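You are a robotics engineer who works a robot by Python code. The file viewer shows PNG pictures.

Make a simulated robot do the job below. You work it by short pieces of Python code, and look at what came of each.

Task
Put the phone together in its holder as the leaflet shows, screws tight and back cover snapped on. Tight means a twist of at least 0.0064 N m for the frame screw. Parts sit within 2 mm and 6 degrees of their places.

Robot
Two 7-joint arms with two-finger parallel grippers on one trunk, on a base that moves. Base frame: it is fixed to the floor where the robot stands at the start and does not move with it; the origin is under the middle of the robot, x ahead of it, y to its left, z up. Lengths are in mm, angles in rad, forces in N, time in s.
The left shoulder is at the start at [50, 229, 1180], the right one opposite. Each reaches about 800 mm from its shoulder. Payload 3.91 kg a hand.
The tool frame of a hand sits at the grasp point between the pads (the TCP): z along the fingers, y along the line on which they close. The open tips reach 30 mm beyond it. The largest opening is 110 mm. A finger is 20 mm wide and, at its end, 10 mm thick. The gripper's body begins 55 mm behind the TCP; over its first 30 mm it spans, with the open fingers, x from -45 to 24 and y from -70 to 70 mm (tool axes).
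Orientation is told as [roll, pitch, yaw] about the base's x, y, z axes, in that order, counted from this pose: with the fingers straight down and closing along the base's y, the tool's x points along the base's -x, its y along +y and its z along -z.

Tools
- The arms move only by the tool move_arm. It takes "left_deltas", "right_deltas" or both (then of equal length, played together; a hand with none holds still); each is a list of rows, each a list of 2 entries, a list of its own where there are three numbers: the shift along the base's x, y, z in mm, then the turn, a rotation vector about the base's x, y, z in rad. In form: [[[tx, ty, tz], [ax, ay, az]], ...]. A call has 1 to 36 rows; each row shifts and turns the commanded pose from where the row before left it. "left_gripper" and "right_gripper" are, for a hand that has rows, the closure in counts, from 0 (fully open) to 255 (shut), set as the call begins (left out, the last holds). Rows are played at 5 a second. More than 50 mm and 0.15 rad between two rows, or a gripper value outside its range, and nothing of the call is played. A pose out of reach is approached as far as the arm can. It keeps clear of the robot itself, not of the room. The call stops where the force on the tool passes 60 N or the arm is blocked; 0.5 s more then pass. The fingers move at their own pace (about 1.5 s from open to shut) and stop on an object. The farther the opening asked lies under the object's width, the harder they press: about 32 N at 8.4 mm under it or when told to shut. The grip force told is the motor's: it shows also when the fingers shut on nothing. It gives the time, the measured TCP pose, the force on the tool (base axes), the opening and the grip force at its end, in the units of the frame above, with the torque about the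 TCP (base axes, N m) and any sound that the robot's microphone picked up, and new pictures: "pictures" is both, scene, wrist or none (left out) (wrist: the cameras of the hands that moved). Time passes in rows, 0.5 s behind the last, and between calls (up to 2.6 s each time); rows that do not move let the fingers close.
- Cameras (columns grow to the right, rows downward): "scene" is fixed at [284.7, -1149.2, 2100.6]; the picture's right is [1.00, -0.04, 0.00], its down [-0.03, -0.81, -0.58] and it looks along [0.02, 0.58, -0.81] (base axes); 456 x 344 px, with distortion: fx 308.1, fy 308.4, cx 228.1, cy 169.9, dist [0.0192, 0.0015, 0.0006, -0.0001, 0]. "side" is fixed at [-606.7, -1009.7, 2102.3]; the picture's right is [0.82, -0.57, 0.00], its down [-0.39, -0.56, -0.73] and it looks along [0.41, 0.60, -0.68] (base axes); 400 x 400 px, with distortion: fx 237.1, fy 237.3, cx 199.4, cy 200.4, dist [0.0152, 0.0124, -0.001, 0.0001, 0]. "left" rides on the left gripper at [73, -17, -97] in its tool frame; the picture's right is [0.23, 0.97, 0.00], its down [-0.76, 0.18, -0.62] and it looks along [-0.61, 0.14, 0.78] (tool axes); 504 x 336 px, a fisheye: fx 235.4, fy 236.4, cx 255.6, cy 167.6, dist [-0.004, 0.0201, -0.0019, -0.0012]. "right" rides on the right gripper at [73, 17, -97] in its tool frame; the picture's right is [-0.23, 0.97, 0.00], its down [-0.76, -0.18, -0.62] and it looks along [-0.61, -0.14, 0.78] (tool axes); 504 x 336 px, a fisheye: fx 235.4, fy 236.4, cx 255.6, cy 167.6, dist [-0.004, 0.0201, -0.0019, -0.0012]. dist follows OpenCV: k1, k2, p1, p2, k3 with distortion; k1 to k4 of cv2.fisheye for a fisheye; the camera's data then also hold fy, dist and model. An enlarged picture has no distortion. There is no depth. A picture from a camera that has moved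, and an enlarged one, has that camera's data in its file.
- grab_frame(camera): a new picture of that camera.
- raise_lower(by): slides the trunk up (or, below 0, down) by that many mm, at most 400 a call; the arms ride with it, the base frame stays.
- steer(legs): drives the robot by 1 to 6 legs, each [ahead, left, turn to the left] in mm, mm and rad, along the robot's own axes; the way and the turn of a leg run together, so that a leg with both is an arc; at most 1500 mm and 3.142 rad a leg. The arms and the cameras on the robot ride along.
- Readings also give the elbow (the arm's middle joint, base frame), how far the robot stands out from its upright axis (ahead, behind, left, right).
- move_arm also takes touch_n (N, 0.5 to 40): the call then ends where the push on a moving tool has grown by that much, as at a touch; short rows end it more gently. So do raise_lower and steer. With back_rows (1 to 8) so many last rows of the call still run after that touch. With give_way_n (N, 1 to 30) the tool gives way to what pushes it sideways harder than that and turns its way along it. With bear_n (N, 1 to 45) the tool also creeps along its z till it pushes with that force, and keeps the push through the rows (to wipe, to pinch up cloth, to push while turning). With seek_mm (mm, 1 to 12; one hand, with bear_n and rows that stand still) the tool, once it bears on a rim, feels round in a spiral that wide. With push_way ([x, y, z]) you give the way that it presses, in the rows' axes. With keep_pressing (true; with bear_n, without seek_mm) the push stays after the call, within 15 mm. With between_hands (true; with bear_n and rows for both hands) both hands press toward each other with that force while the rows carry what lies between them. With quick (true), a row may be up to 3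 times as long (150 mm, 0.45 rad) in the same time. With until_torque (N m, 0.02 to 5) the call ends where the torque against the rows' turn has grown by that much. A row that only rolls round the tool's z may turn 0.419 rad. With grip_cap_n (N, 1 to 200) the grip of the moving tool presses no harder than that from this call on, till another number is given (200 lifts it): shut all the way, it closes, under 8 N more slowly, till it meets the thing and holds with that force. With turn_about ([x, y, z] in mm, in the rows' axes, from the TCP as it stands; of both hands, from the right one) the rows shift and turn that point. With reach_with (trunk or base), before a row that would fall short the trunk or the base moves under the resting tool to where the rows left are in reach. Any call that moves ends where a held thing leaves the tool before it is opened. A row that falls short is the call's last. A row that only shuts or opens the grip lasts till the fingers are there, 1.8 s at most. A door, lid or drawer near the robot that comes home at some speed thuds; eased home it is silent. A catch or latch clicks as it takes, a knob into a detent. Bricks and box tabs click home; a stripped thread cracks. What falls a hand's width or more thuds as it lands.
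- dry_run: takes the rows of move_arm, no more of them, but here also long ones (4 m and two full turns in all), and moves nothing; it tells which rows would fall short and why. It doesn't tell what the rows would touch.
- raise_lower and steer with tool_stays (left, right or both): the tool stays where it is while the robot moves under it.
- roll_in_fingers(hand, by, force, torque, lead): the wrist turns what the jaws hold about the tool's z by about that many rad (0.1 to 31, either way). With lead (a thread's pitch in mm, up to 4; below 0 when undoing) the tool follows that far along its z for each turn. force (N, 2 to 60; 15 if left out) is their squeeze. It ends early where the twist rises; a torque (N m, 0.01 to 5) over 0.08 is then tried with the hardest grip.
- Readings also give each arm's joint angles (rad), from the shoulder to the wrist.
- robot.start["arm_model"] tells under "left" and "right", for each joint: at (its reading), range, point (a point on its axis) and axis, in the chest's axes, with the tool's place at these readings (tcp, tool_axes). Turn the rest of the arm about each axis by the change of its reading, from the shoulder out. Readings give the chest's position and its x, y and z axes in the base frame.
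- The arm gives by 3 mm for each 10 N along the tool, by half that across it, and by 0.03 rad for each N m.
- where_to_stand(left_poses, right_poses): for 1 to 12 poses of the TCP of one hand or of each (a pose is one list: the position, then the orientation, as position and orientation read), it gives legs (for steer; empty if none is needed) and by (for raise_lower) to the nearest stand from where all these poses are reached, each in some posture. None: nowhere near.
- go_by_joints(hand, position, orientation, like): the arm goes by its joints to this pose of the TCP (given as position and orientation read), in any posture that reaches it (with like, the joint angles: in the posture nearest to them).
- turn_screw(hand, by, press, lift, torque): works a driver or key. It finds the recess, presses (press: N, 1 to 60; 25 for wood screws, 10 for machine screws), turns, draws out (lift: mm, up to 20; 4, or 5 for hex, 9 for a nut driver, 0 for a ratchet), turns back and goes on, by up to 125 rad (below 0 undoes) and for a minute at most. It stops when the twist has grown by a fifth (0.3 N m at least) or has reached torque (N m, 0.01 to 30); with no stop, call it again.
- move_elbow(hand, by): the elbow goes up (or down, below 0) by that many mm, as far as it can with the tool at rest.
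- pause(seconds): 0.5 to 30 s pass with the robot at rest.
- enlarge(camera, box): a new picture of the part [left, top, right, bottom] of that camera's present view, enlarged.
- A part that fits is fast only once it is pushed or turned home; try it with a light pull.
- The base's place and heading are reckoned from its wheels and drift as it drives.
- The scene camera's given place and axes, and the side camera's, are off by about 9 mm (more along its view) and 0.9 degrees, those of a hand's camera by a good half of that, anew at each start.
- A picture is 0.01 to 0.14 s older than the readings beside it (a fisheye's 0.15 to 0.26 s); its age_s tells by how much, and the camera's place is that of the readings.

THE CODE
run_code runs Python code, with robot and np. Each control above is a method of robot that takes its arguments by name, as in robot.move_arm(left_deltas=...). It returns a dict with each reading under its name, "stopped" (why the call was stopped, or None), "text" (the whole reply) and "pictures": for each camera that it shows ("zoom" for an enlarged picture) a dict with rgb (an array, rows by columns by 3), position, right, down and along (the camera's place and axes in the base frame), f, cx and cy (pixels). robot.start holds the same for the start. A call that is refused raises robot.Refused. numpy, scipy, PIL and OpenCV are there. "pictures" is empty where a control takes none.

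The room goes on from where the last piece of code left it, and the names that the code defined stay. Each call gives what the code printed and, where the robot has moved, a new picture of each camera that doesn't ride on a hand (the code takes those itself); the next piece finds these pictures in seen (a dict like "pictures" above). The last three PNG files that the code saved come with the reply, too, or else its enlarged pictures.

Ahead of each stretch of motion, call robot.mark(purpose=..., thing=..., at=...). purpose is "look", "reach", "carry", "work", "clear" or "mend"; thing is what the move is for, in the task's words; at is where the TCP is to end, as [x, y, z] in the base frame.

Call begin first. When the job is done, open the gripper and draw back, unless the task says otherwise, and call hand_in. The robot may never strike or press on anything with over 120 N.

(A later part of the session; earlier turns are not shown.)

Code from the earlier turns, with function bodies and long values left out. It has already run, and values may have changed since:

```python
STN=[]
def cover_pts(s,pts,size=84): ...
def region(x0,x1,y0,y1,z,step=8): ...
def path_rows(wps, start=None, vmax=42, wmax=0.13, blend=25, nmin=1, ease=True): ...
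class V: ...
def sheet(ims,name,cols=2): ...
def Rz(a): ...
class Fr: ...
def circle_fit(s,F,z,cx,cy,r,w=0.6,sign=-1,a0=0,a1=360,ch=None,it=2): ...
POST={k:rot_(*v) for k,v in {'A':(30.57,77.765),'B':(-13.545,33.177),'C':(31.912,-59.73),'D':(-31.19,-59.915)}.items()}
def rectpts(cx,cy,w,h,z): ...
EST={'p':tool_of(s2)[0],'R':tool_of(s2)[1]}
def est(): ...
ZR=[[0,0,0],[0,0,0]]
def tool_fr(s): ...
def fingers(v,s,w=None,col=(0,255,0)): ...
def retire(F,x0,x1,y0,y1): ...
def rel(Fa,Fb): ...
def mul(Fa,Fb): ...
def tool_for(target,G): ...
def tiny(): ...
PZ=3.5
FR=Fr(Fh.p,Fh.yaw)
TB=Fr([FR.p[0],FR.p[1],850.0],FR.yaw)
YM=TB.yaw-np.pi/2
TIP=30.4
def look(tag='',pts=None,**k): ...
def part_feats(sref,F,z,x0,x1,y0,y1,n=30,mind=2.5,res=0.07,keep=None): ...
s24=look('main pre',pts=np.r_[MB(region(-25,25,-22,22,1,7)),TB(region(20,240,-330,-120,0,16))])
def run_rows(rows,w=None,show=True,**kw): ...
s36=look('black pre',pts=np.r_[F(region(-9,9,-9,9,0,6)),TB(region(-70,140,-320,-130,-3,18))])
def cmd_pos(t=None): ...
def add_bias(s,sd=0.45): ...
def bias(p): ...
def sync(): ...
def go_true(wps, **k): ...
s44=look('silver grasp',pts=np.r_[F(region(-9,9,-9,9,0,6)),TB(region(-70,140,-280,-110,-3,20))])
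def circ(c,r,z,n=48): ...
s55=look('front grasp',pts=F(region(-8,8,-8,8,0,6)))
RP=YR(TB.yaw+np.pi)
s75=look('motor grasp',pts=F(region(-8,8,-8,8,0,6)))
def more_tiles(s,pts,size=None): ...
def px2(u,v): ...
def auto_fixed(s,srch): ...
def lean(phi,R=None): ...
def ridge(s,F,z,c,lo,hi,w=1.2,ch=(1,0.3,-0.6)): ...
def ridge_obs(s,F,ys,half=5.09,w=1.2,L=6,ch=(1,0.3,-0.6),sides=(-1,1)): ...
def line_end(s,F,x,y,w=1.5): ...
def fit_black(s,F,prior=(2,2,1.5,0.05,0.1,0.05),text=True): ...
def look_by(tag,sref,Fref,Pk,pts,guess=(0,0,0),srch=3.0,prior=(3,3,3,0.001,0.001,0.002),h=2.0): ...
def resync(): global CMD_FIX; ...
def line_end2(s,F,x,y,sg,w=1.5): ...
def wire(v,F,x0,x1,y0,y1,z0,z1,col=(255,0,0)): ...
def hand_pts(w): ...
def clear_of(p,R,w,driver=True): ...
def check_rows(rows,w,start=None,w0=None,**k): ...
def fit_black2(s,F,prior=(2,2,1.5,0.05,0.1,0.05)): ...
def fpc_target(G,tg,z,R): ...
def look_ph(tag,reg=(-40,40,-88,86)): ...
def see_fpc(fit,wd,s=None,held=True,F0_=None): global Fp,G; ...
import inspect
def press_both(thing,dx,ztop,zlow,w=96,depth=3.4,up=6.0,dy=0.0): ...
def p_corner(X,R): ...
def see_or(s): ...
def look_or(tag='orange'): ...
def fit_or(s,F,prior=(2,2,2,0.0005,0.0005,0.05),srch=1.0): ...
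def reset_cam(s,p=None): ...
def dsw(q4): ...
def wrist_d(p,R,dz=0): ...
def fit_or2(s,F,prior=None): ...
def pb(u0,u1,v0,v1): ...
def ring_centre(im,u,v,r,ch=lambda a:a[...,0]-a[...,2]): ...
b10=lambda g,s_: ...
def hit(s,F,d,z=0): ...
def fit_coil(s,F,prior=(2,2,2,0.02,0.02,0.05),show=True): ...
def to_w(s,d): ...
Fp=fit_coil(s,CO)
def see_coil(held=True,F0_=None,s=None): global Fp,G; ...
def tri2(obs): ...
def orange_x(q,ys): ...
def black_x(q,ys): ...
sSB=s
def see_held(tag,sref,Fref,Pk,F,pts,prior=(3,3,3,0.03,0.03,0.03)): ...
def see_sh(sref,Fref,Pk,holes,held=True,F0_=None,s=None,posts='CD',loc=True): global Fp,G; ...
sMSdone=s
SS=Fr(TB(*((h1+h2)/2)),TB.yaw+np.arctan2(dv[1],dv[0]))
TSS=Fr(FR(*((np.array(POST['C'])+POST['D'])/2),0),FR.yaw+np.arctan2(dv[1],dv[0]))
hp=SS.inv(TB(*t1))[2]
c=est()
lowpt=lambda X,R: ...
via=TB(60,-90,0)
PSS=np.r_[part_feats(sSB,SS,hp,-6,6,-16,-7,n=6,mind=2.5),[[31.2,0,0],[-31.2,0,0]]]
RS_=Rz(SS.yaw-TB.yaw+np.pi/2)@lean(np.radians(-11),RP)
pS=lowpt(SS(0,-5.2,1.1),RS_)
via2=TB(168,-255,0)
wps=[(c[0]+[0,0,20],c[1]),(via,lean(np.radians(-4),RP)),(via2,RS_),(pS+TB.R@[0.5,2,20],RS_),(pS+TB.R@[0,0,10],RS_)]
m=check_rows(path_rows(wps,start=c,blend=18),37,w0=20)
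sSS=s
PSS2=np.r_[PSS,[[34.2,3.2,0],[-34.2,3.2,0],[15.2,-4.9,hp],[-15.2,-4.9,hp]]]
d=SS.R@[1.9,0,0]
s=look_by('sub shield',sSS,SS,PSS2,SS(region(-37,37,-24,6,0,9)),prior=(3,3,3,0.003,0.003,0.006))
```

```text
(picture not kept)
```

```python
add_bias(s);sync()
r=run_rows([ZR,ZR,ZR],w=28.0)
s,F2=see_held('sub shield held',sSS,SS,PSS2,SS,SS(region(-37,37,-24,6,0,9)));G=rel(tool_fr(s),F2);print(rel(SS,F2),G.p)
v=V(s,SS(0,-9,0),(48,28),1100,gain=1.5,up=TB.R[:,0]).line(F2(rectpts(0,-12,30.8,14.6,hp)));fingers(v,s);sheet([v],'c.png')
```

```text
t 224.5 p [761.8, -747.1, 874.8] o [0.003, -0.19, 3.037] F [0.5, 0.6, -1.7] M [-0.01, 0.0, -0.02] w 30.8 g 6.0 chest [294.9, -218.6, 1225.4]  
  n 0 10 med res 0.015 out 0 sd [0.03 0.09 0.13] [2.9 5.5 3.9] dsize []
Fr([ 0.89 -0.16  0.14], yaw 0.0080, up [-0.005  0.   ]) [14.581  0.253 28.566]
at 225 s; pictures: scene, side, c.png
```

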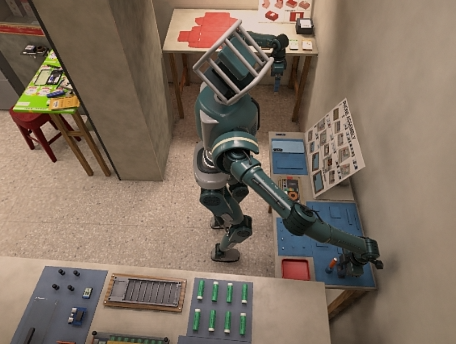

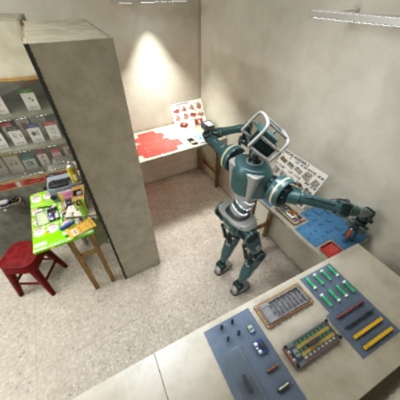

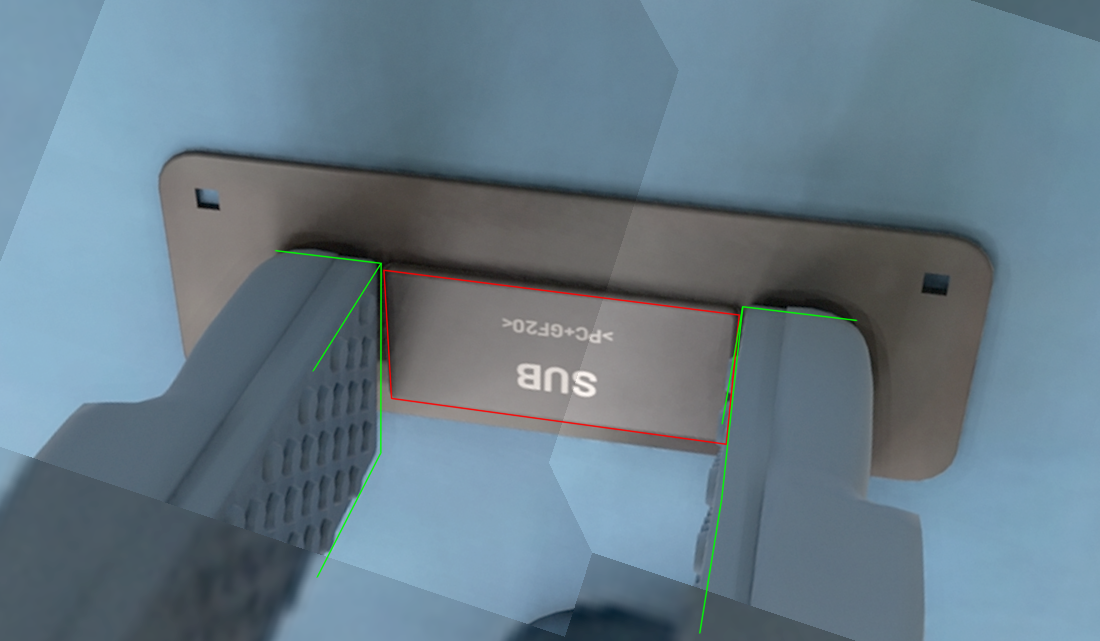

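```python
tg=TSS;c=est();T0=Fr(c[0],R=c[1]);Fh=mul(T0,G);G=rel(T0,Fr(Fh.p,Fh.yaw))
R1=tool_for(tg,G)[1];p1=tg(0,0,7.8)-R1@G.p
v1=TB(165,-270,0);v1[2]=c[0][2]+30
Rmid=Rz(0.15)@c[1]
wps=[(c[0]+TB.R@[0,2,20],c[1]),(v1,Rmid),(p1+TB.R@[6,-8,18],R1),(p1+[0,0,7],R1)]
rows=path_rows(wps,start=c,blend=16);m=check_rows(rows,30.8)
HSS={'C':(31.2,0),'D':(-31.2,0)}
print('retired',retire(FR,-37,37,-84,-54))
if m[2]>12 and m[3]>6 and m[0]>7:
    robot.mark(purpose='carry',thing='SUB shield',at=(p1-[0,0,3]).round(1).tolist())
    r=go_true(wps,tail=(p1,[0.6,0.4]),still=3,blend=16)
    s=see_sh(sSS,SS,PSS2,HSS,loc=False)
```

```text
clear: driver, its stand, leaflet, wall, lowest z [ 8.6 20.  58.9  8.7 -0.5] at [0 1 9 0 0] of 14
retired 0
t 228.4 p [612.8, -449.8, 895.6] o [0.0, -0.186, -1.673] F [-0.2, 0.7, -0.1] M [0.04, 0.02, 0.01] w 30.8 g 6.3 chest [294.9, -218.7, 1225.5]  
st 132 lm 8/15 inl 8 med 0.34 e [ 0.34 -1.21  0.04  0.31  1.35  2.56] sd [0.12 0.1  0.08 1.66 1.64 0.74] 
   tool [ 612.15 -451.78  894.7 ] [ 0.    -0.185 -1.672]
   vs expected [ -0.2   -1.11  -0.48   6.59  -4.67 -11.06]
  n 0 7 med res 0.001 out 0 sd [0.03 0.11 0.15] [5.  4.8 3.5] dsize []
shield Fr([ 0.12 -0.93  7.33], yaw -0.0108, up [-0.003 -0.003]) G [14.57  0.26 28.62] holes [[0.05, -1.26, 7.42], [0.19, -0.59, 7.25]]
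at 228 s; pictures: scene, side, b.png
```

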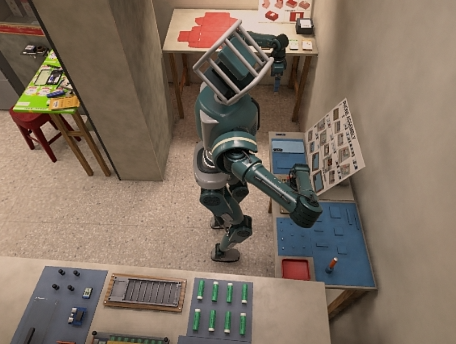

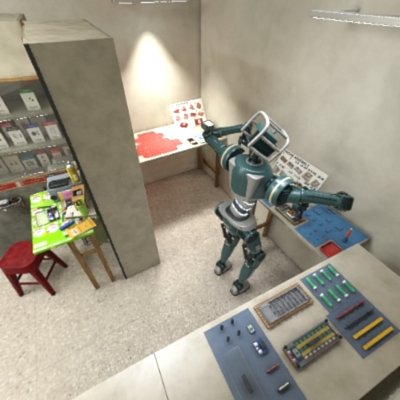

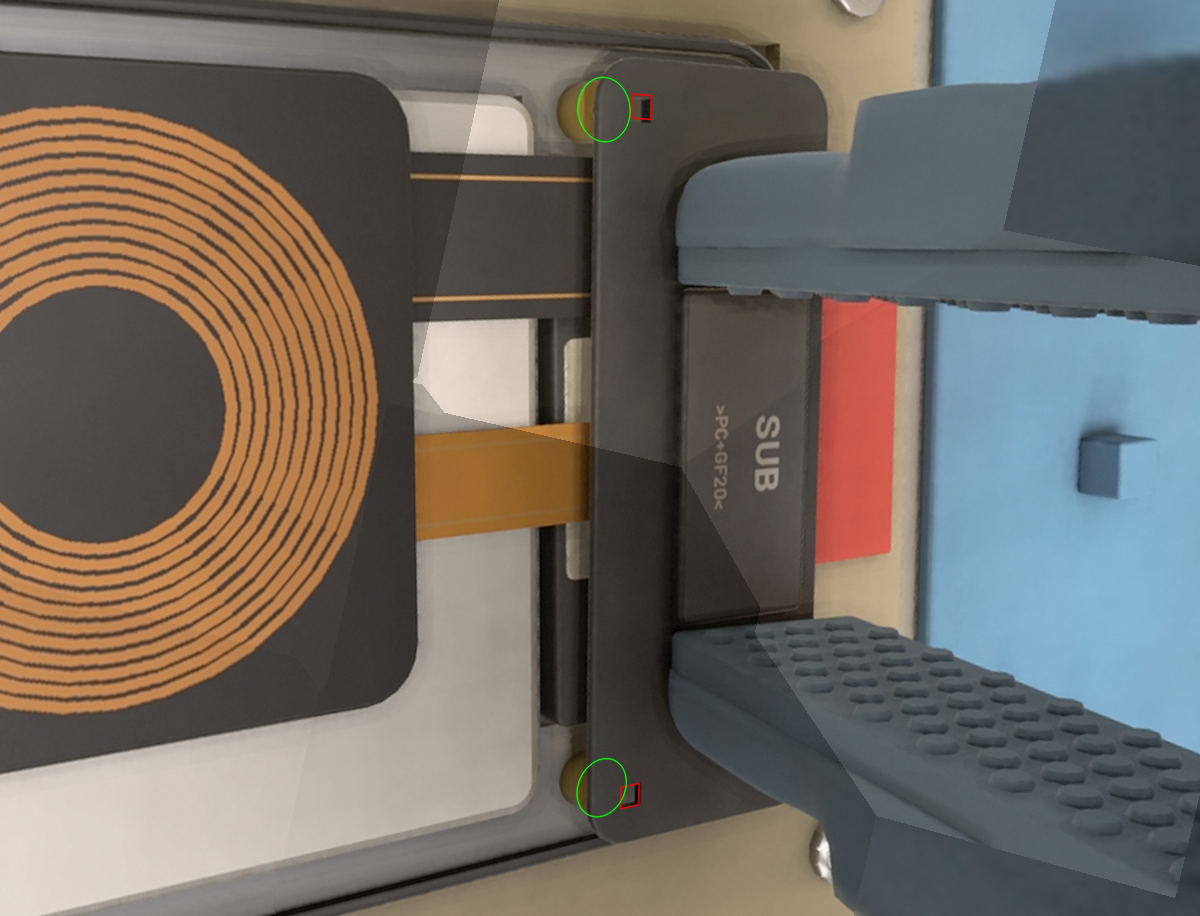

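```python
add_bias(s);d=FR.R@[0.0,0.95,0]
r=run_rows([[(d+[0,0,-1.2]).tolist(),[0,0,0.009]],[[0,0,-0.9],[0,0,0]],ZR,ZR,ZR])
s=see_sh(sSS,SS,PSS2,HSS,loc=False)
```

```text
t 229.5 p [612.1, -449.4, 894.1] o [0.0, -0.186, -1.664] F [0.1, 0.7, -0.1] M [0.02, 0.03, 0.01] w 30.8 g 6.5 chest [294.9, -218.7, 1225.5]  
st 133 lm 7/13 inl 7 med 0.35 e [ 0.98 -0.66 -0.31 -0.25  0.33  2.52] sd [0.13 0.1  0.09 1.7  1.71 0.79] 
   tool [ 612.27 -450.81  893.87] [-0.001 -0.186 -1.663]
   vs expected [ 0.04  0.02  1.27 -0.31  0.82 -0.68]
  n 0 7 med res 0.001 out 0 sd [0.03 0.11 0.15] [5.  4.7 3.5] dsize []
shield Fr([ 0.06 -0.06  6.38], yaw -0.0056, up [-0.003 -0.005]) G [14.5   0.25 28.75] holes [[-0.01, -0.24, 6.47], [0.12, 0.11, 6.29]]
at 230 s; pictures: scene, side, b.png
```

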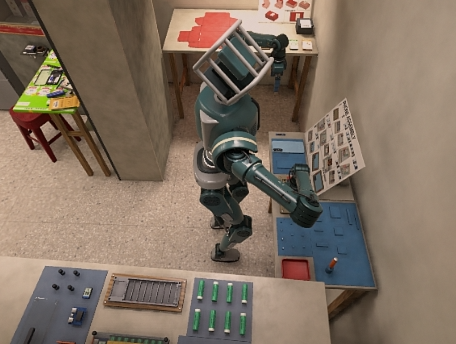

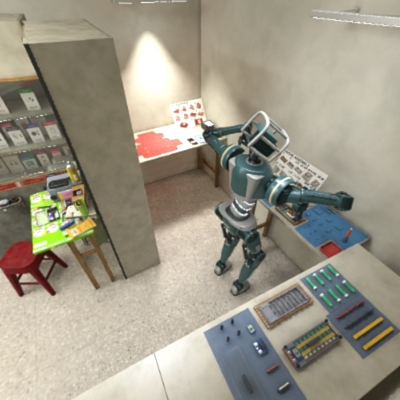

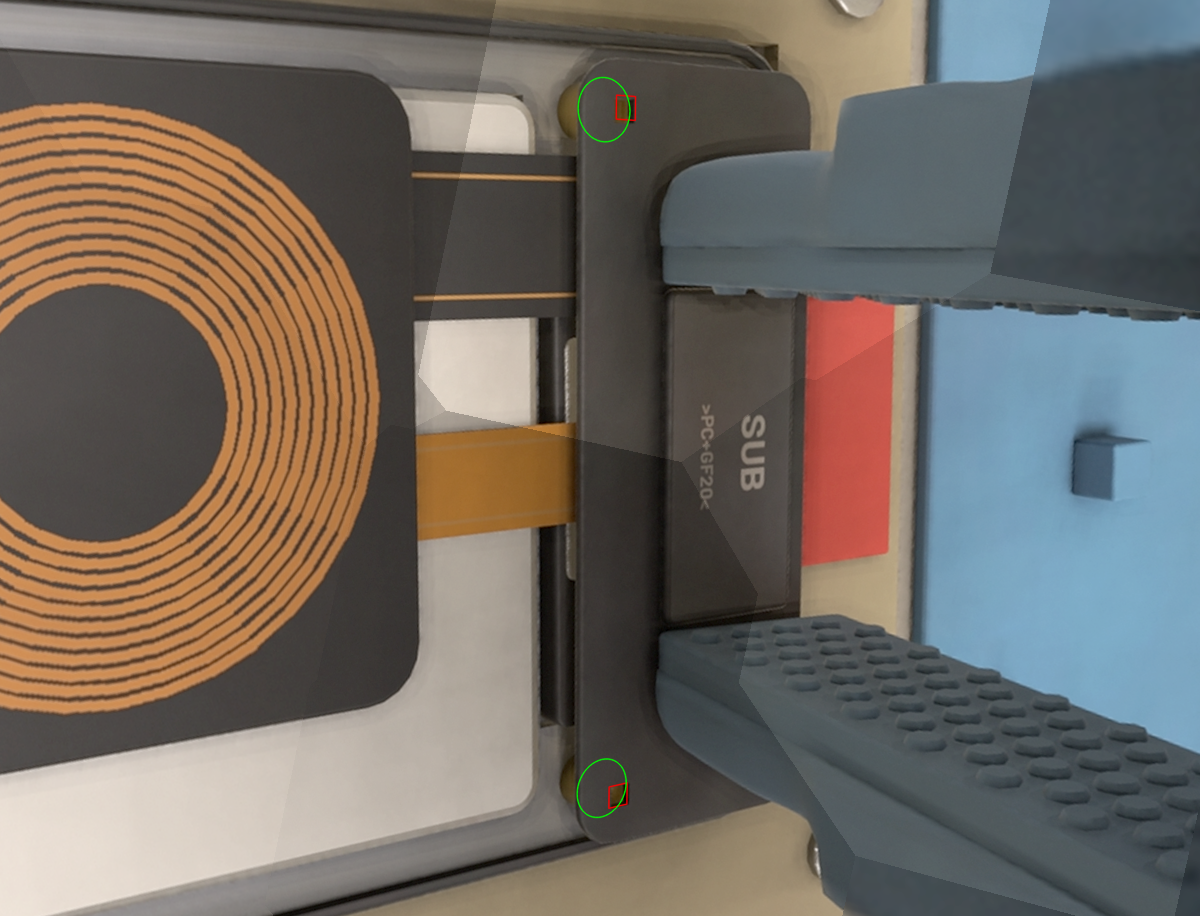

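```python
robot.mark(purpose='work',thing='SUB shield',at=(EST['p']-[0,0,2.1]).round(1).tolist())
r=run_rows([[[0,0,-1.7],[0,0,0]],[[0,0,-1.3],[0,0,0]],ZR,ZR,ZR])
s=see_sh(sSS,SS,PSS2,HSS,loc=False)
```

```text
t 230.6 p [612.0, -448.1, 893.5] o [0.0, -0.186, -1.664] F [-0.4, -0.1, 5.7] M [0.0, 0.0, -0.01] w 30.8 g 6.6 chest [294.7, -218.4, 1225.5]  ['heard: snap']
st 134 lm 8/12 inl 8 med 0.30 e [ 0.02 -0.25  0.05 -0.01  0.71  2.6 ] sd [0.13 0.1  0.09 1.65 1.68 0.76] 
   tool [ 612.48 -450.4   892.52] [-0.001 -0.185 -1.663]
   vs expected [ 0.21  0.41  1.65  0.24 -0.21  0.28]
  n 0 7 med res 0.002 out 0 sd [0.03 0.12 0.16] [5.  4.8 3.5] dsize []
shield Fr([0.18 0.17 5.03], yaw -0.0016, up [-0.004 -0.001]) G [14.3   0.2  28.79] holes [[0.11, 0.12, 5.15], [0.25, 0.22, 4.91]]
at 231 s; pictures: scene, side, b.png
```

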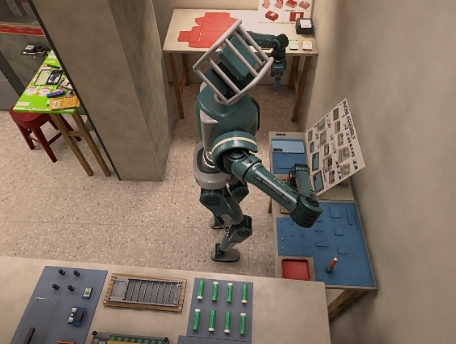

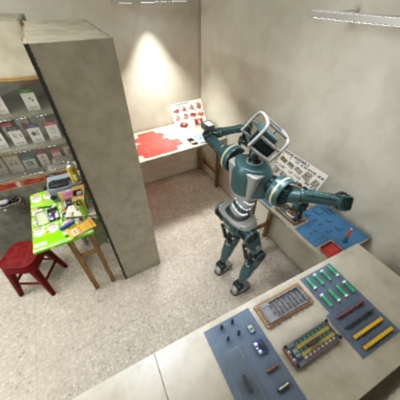

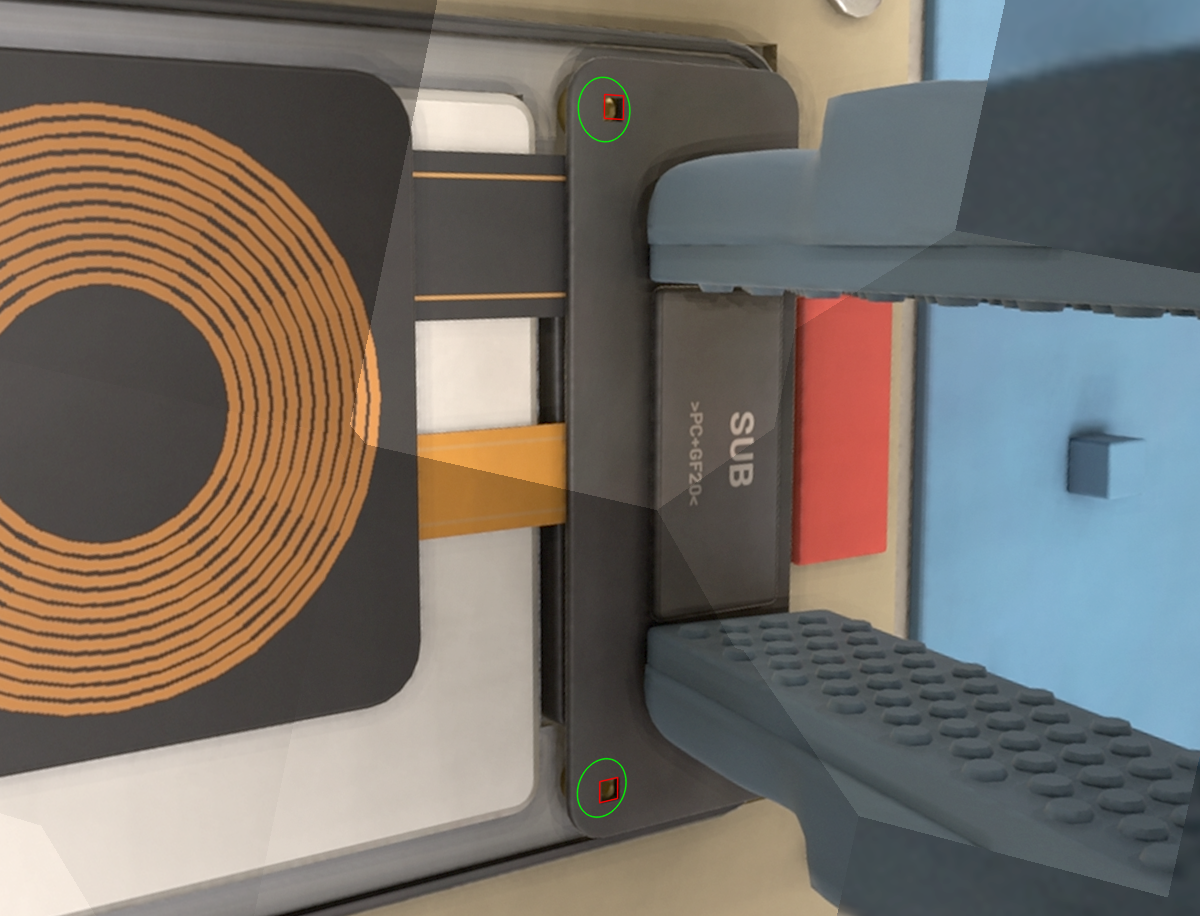

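```python
robot.mark(purpose='clear',thing='SUB shield',at=(EST['p']+[0,0,3]).round(1).tolist())
r=run_rows([ZR,[[0,0,4.5],[0,0,0]],ZR,ZR,ZR],w=38)
EST['p']=cmd_pos()+bias(cmd_pos())
s=see_sh(sSS,SS,PSS2,HSS,held=False,F0_=Fp,loc=False);sSSdone=s
SCR=[(-42,-135,-7),(-55,-190,0),(-54,-230,0),(-54,-272,0)]
cover_pts(s,np.concatenate([TB(region(p[0]-6,p[0]+6,p[1]-6,p[1]+6,p[2],4)) for p in SCR]))
ims=[V(s,FR(*POST[k],4),(5,4),480,gain=2.0,up=FR.R[:,0]).line(FR(circ(POST[k],1.0,PZ)),(0,255,0)) for k in 'CD']+[V(s,TB(*P),(10,8),480,gain=1.6,up=np.array([0,0,1.])) for P in SCR];sheet(ims,'c.png',cols=3)
```

```text
t 232.4 p [612.2, -449.1, 896.2] o [0.0, -0.186, -1.664] F [-0.1, -0.6, -0.1] M [0.02, 0.03, -0.01] w 37.6 g 0.1 chest [294.9, -218.7, 1225.5]  
st 135 lm 7/14 inl 7 med 0.23 e [ 0.71 -0.67 -0.11 -0.17  1.82  2.72] sd [0.13 0.1  0.09 1.67 1.68 0.76] 
   tool [ 612.47 -450.28  894.77] [-0.    -0.185 -1.663]
   vs expected [ 0.07 -0.37  0.27  0.32 -0.46 -0.21]
  n 0 9 med res 0.009 out 2 sd [0.03 0.12 0.16] [4.2 4.8 3.4] dsize []
shield Fr([0.27 0.5  5.17], yaw -0.0016, up [-0.003  0.006]) G [14.3   0.2  28.79] holes [[0.2, 0.44, 5.27], [0.33, 0.54, 5.08]]
at 232 s; pictures: scene, side, b.png, c.png
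```

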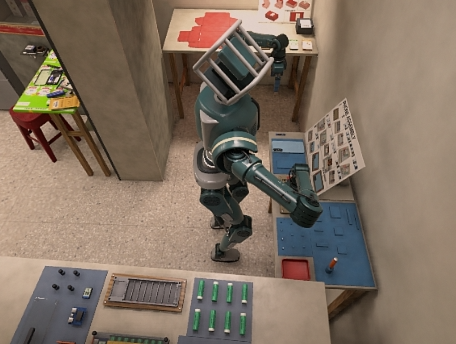

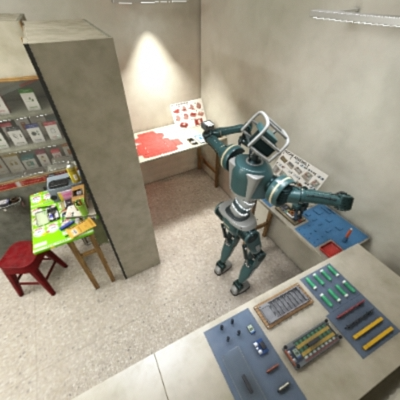

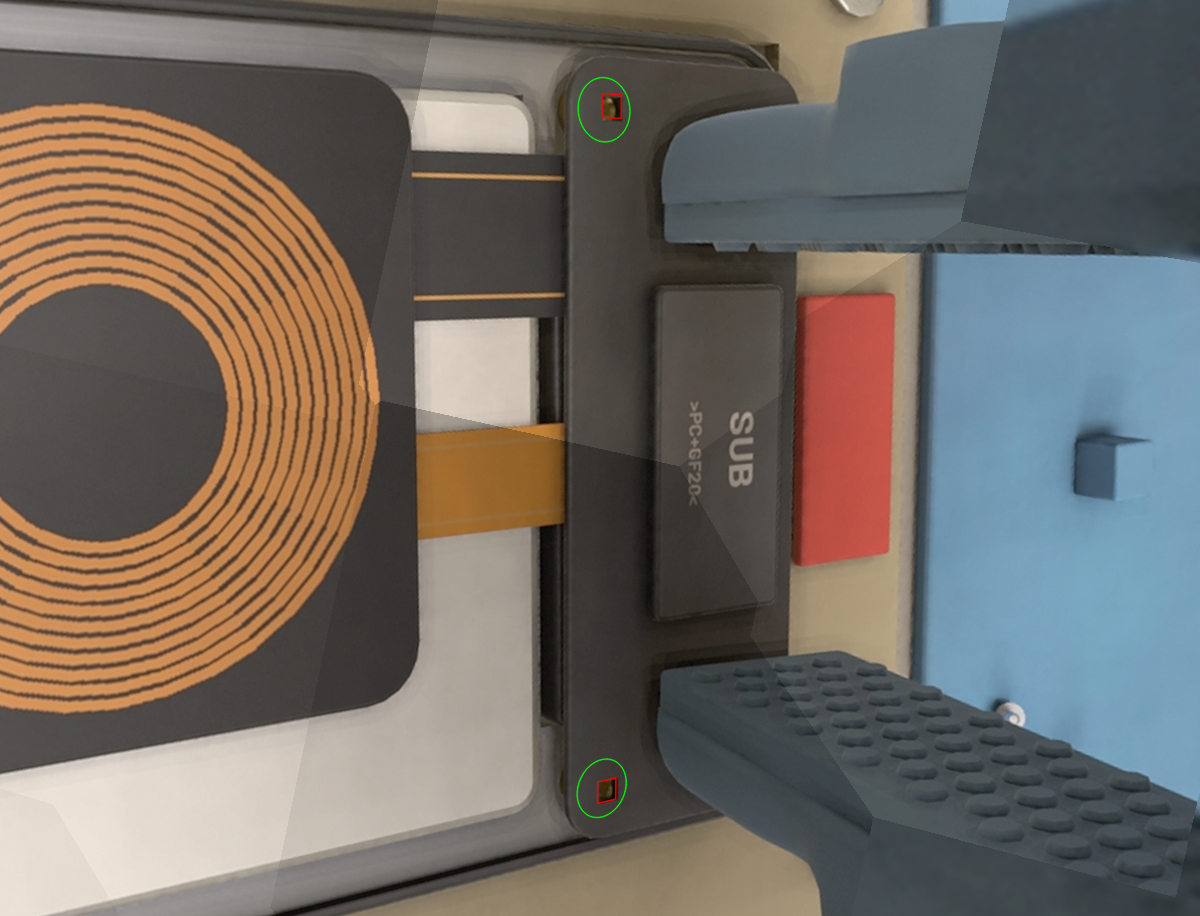

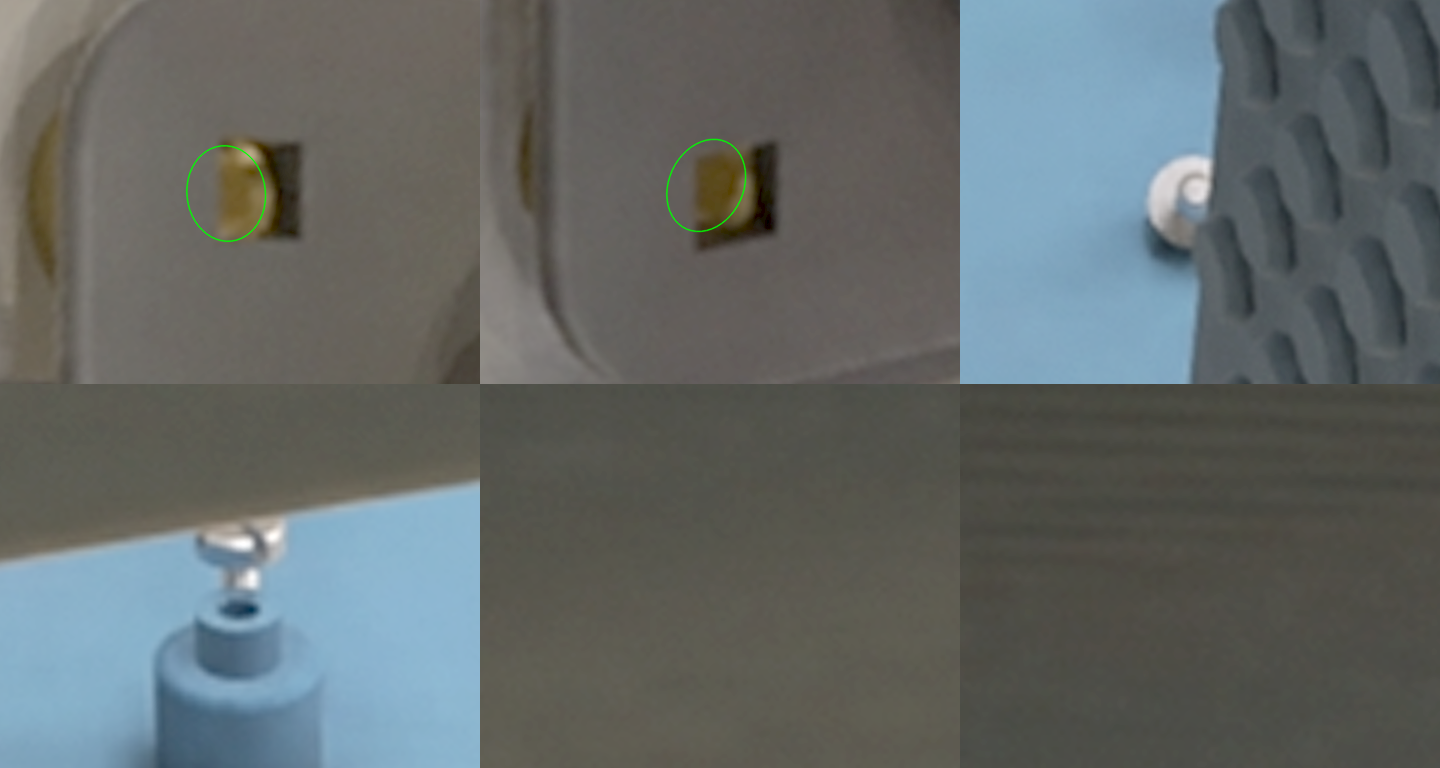

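```python
UP=np.array([0,0,1.])
VV={}
for k,P in enumerate([(-55,-190.5,0),(-54,-230,0),(-54,-272,0)]):
    for q in(s36,s44,s75): VV[k,q['id']]=V(q,TB(*P),(6,6),500,gain=1.3,up=UP)
sheet(list(VV.values()),'c.png',cols=3)
```

```text
at 232 s; pictures: c.png
```

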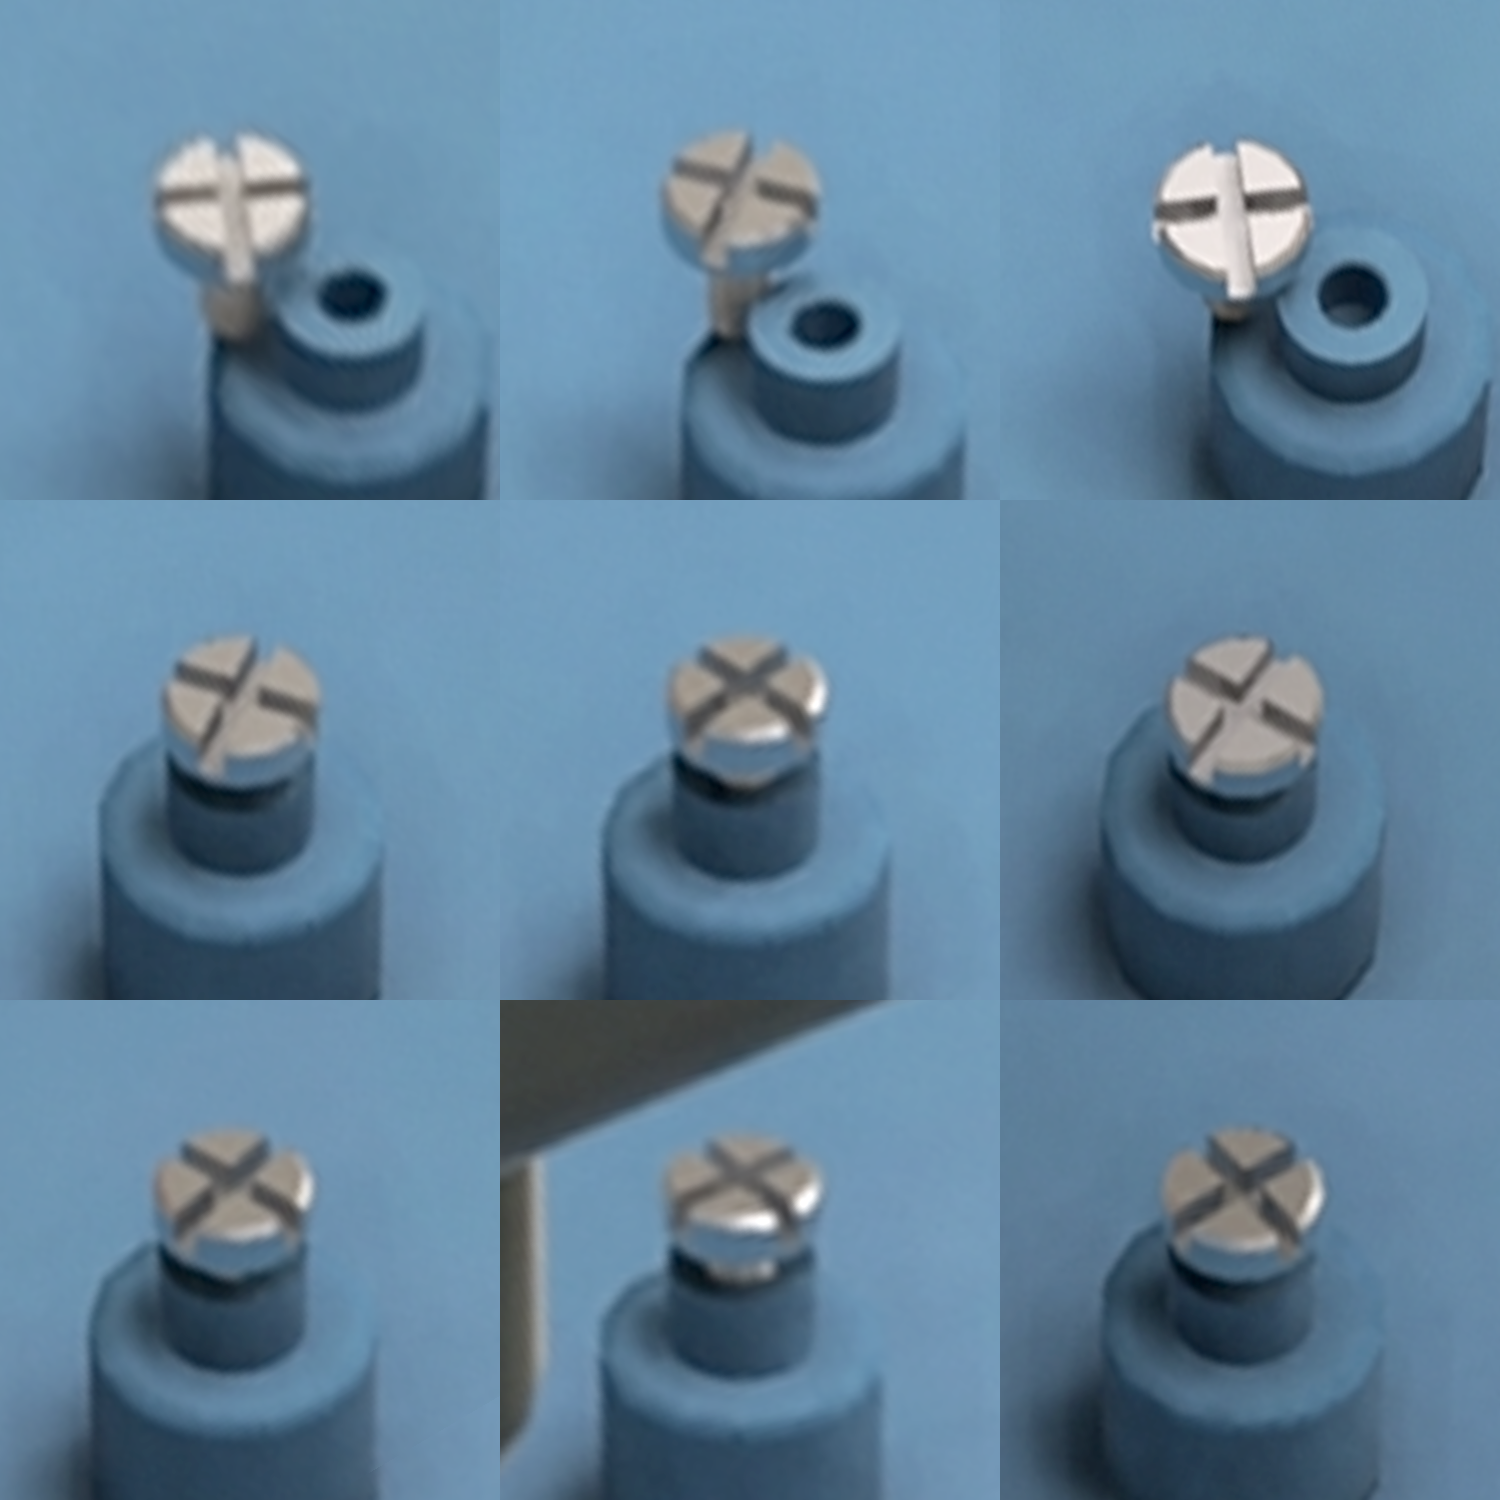

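```python
px={0:[(232,197),(242,192),(232,213)],1:[(242,197),(246,190),(246,205)],2:[(232,182),(242,180),(243,188)]}
SC={}
for k in px:
    X,e=tri2([(VV[k,i],*p) for i,p in zip((36,44,75),px[k])]);SC[k]=X;print(k,X,e)
print('collar',tri2([(VV[0,36],352,295),(VV[0,44],327,325),(VV[0,75],353,295)]))
def draw_screw(v,F,col=(255,0,0)):
    for r_,z in((1.9,0),(1.9,-1.4),(0.8,-5.4)): v.line(F(circ((0,0),r_,z)),col)
    return v
ims=[]
for k in(0,1):
    for q in(s36,s44,s75): ims.append(draw_screw(V(q,TB(*SC[k])-[0,0,2],(5,5),500,gain=1.3,up=UP),Fr(TB(*SC[k]),0)))
VL=[V(q,TB(-42,-135,-6.5),(5,5),500,gain=1.3,up=UP) for q in(s24,s36,s44,s55,sSSdone,STN[132])]
sheet(ims+VL,'c.png',cols=3)
```

```text
0 [ -55.27 -190.91    1.54] 0.07
1 [ -54.17 -230.25    1.63] 0.03
2 [ -54.31 -272.72    1.51] 0.07
collar (array([ -54.2 , -187.98,   -0.61]), np.float64(0.03))
at 232 s; pictures: c.png
```

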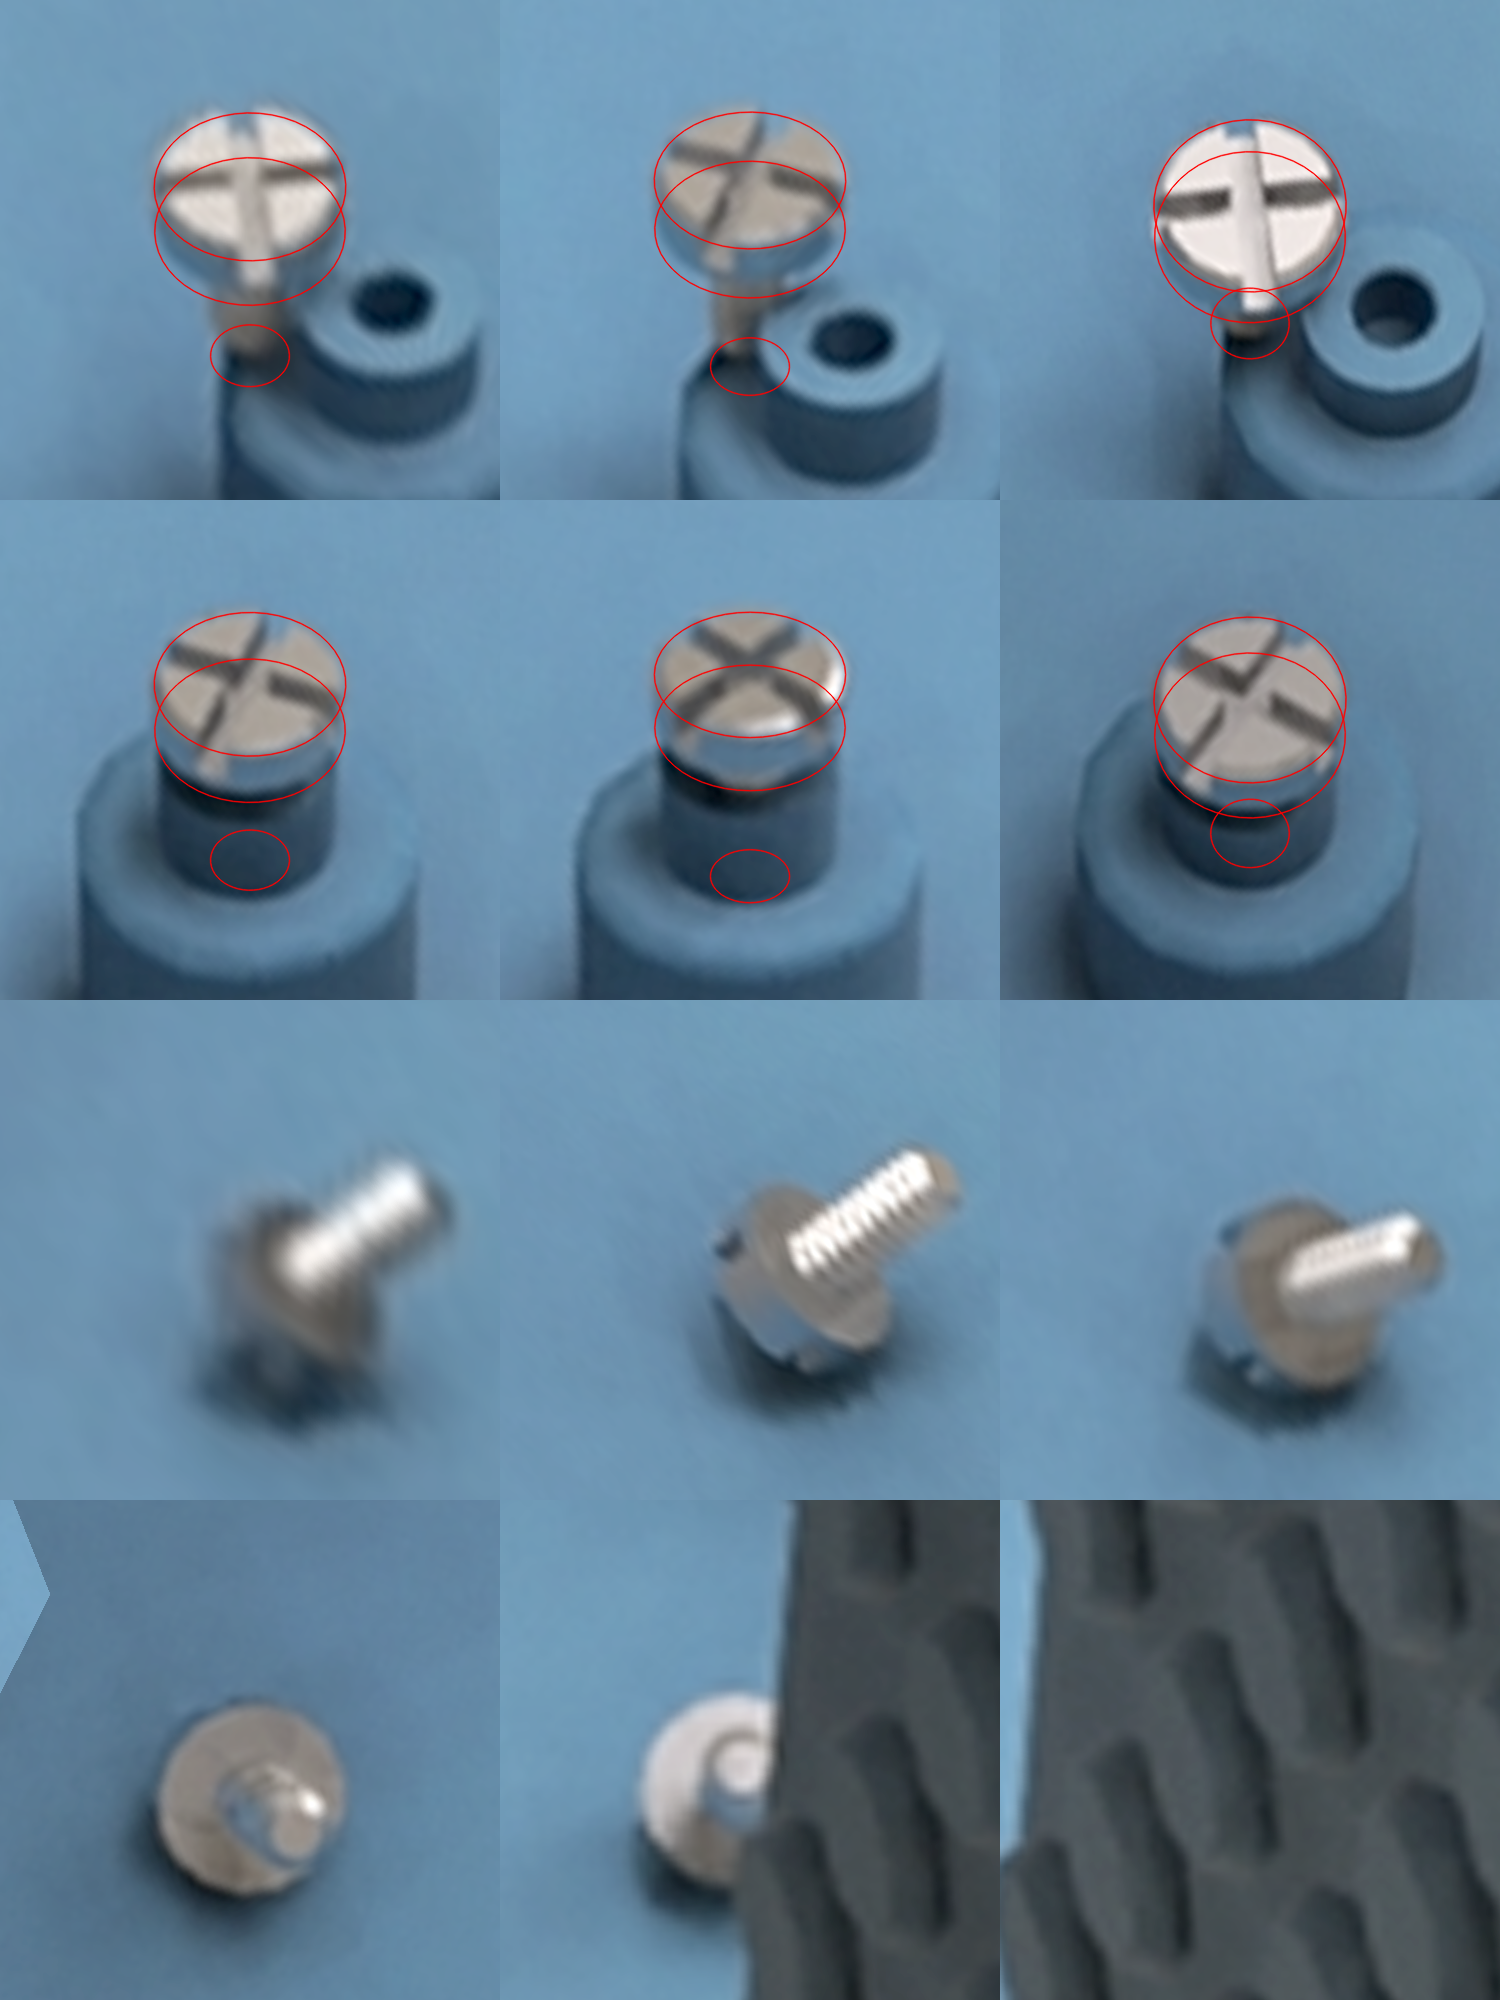

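```python
add_bias(sSSdone);sync();c=est();print(YM.round(3))
XO=6.0
def tool_at(X,R,xo=XO): return np.array(X)-R@[xo,-0.1,TIP]
def see_head(s,P,show=True):
    F=Fr(P,TB.yaw);c_=circle_fit(s,F,0,0,0,1.85,w=0.9,ch=(1,0,-1),sign=-1,it=1);c_=circle_fit(s,F,0,c_[0],c_[1],1.85,w=0.3,ch=(1,0,-1),sign=-1)
    P2=F(c_[0],c_[1],0);T_=tool_fr(s);print('head fit',c_,'in tool',T_.inv(P2).round(2))
    if show:
        v=draw_screw(V(s,P-[0,0,1],(12,9),900,gain=1.3,up=UP),Fr(P2,0));fingers(v,s);sheet([v],'c.png')
    return P2
def draw_screw(v,F,col=(255,0,0)):
    for r_,z in((1.9,0),(1.9,-1.2),(0.8,-4.6)): v.line(F(circ((0,0),r_,z)),col)
    return v
k_=1;PH=TB(*SC[k_]);pp=tool_at(PH+[0,0,1.0],YM)
wps=[(c[0]+[0,0,12],c[1]),(pp+[0,10,17],YM),(pp+[0,0,8],YM)]
m=check_rows(path_rows(wps,start=c,blend=14),9,w0=38)
robot.mark(purpose='reach',thing='frame screw',at=(pp-[0,0,2.6]).round(1).tolist())
r=go_true(wps,tail=(pp,[0.6,0.4]),still=3,w=9,blend=14)
s=look('screw1',pts=TB(region(-62,-46,-238,-182,0,6)));P2=see_head(s,PH)
```

```text
-1.657
Traceback (most recent call last):
  File "code274", line 14, in <module>
    k_=1;PH=TB(*SC[k_]);pp=tool_at(PH+[0,0,1.0],YM)
                           ~~~~~~~^^^^^^^^^^^^^^^^^
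  File "code274", line 4, in tool_at
    def tool_at(X,R,xo=XO): return np.array(X)-R@[xo,-0.1,TIP]
                                               ~^~~~~~~~~~~~~~
TypeError: unsupported operand type(s) for @: 'numpy.float64' and 'list'
at 232 s; pictures: none, as the robot has not moved
```

```python
RMm=Rz(np.pi/2)@RP;print(RMm.round(3),c[1].round(3))
k_=1;PH=TB(*SC[k_]);pp=tool_at(PH+[0,0,1.0],RMm)
wps=[(c[0]+[0,0,12],c[1]),(pp+[0,10,17],RMm),(pp+[0,0,8],RMm)]
m=check_rows(path_rows(wps,start=c,blend=14),9,w0=38)
robot.mark(purpose='reach',thing='frame screw',at=(pp-[0,0,2.6]).round(1).tolist())
r=go_true(wps,tail=(pp,[0.6,0.4]),still=3,w=9,blend=14)
s=look('screw1',pts=TB(region(-62,-46,-238,-182,0,6)));P2=see_head(s,PH)
```

```text
[[ 0.086  0.996  0.   ]
 [ 0.996 -0.086  0.   ]
 [ 0.     0.    -1.   ]] [[ 0.091  0.996 -0.017]
 [ 0.979 -0.092 -0.183]
 [-0.184 -0.    -0.983]]
clear: driver, its stand, leaflet, wall, lowest z [148.7 158.6 104.7 255.4  10.6] at [5 5 0 0 5] of 6
t 234.7 p [543.7, -610.8, 886.8] o [0.004, -0.009, -1.656] F [0.2, 0.0, -0.3] M [0.02, -0.02, 0.02] w 9.1 g 0.0 chest [294.3, -218.9, 1224.8]  
few landmarks 1
   vs expected [-0.13  2.23  1.44 -8.68 -2.86  0.5 ]
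head fit [0.393 0.174 1.93  0.108] in tool [ 4.24  0.5  32.8 ]
at 235 s; pictures: scene, side, c.png
```

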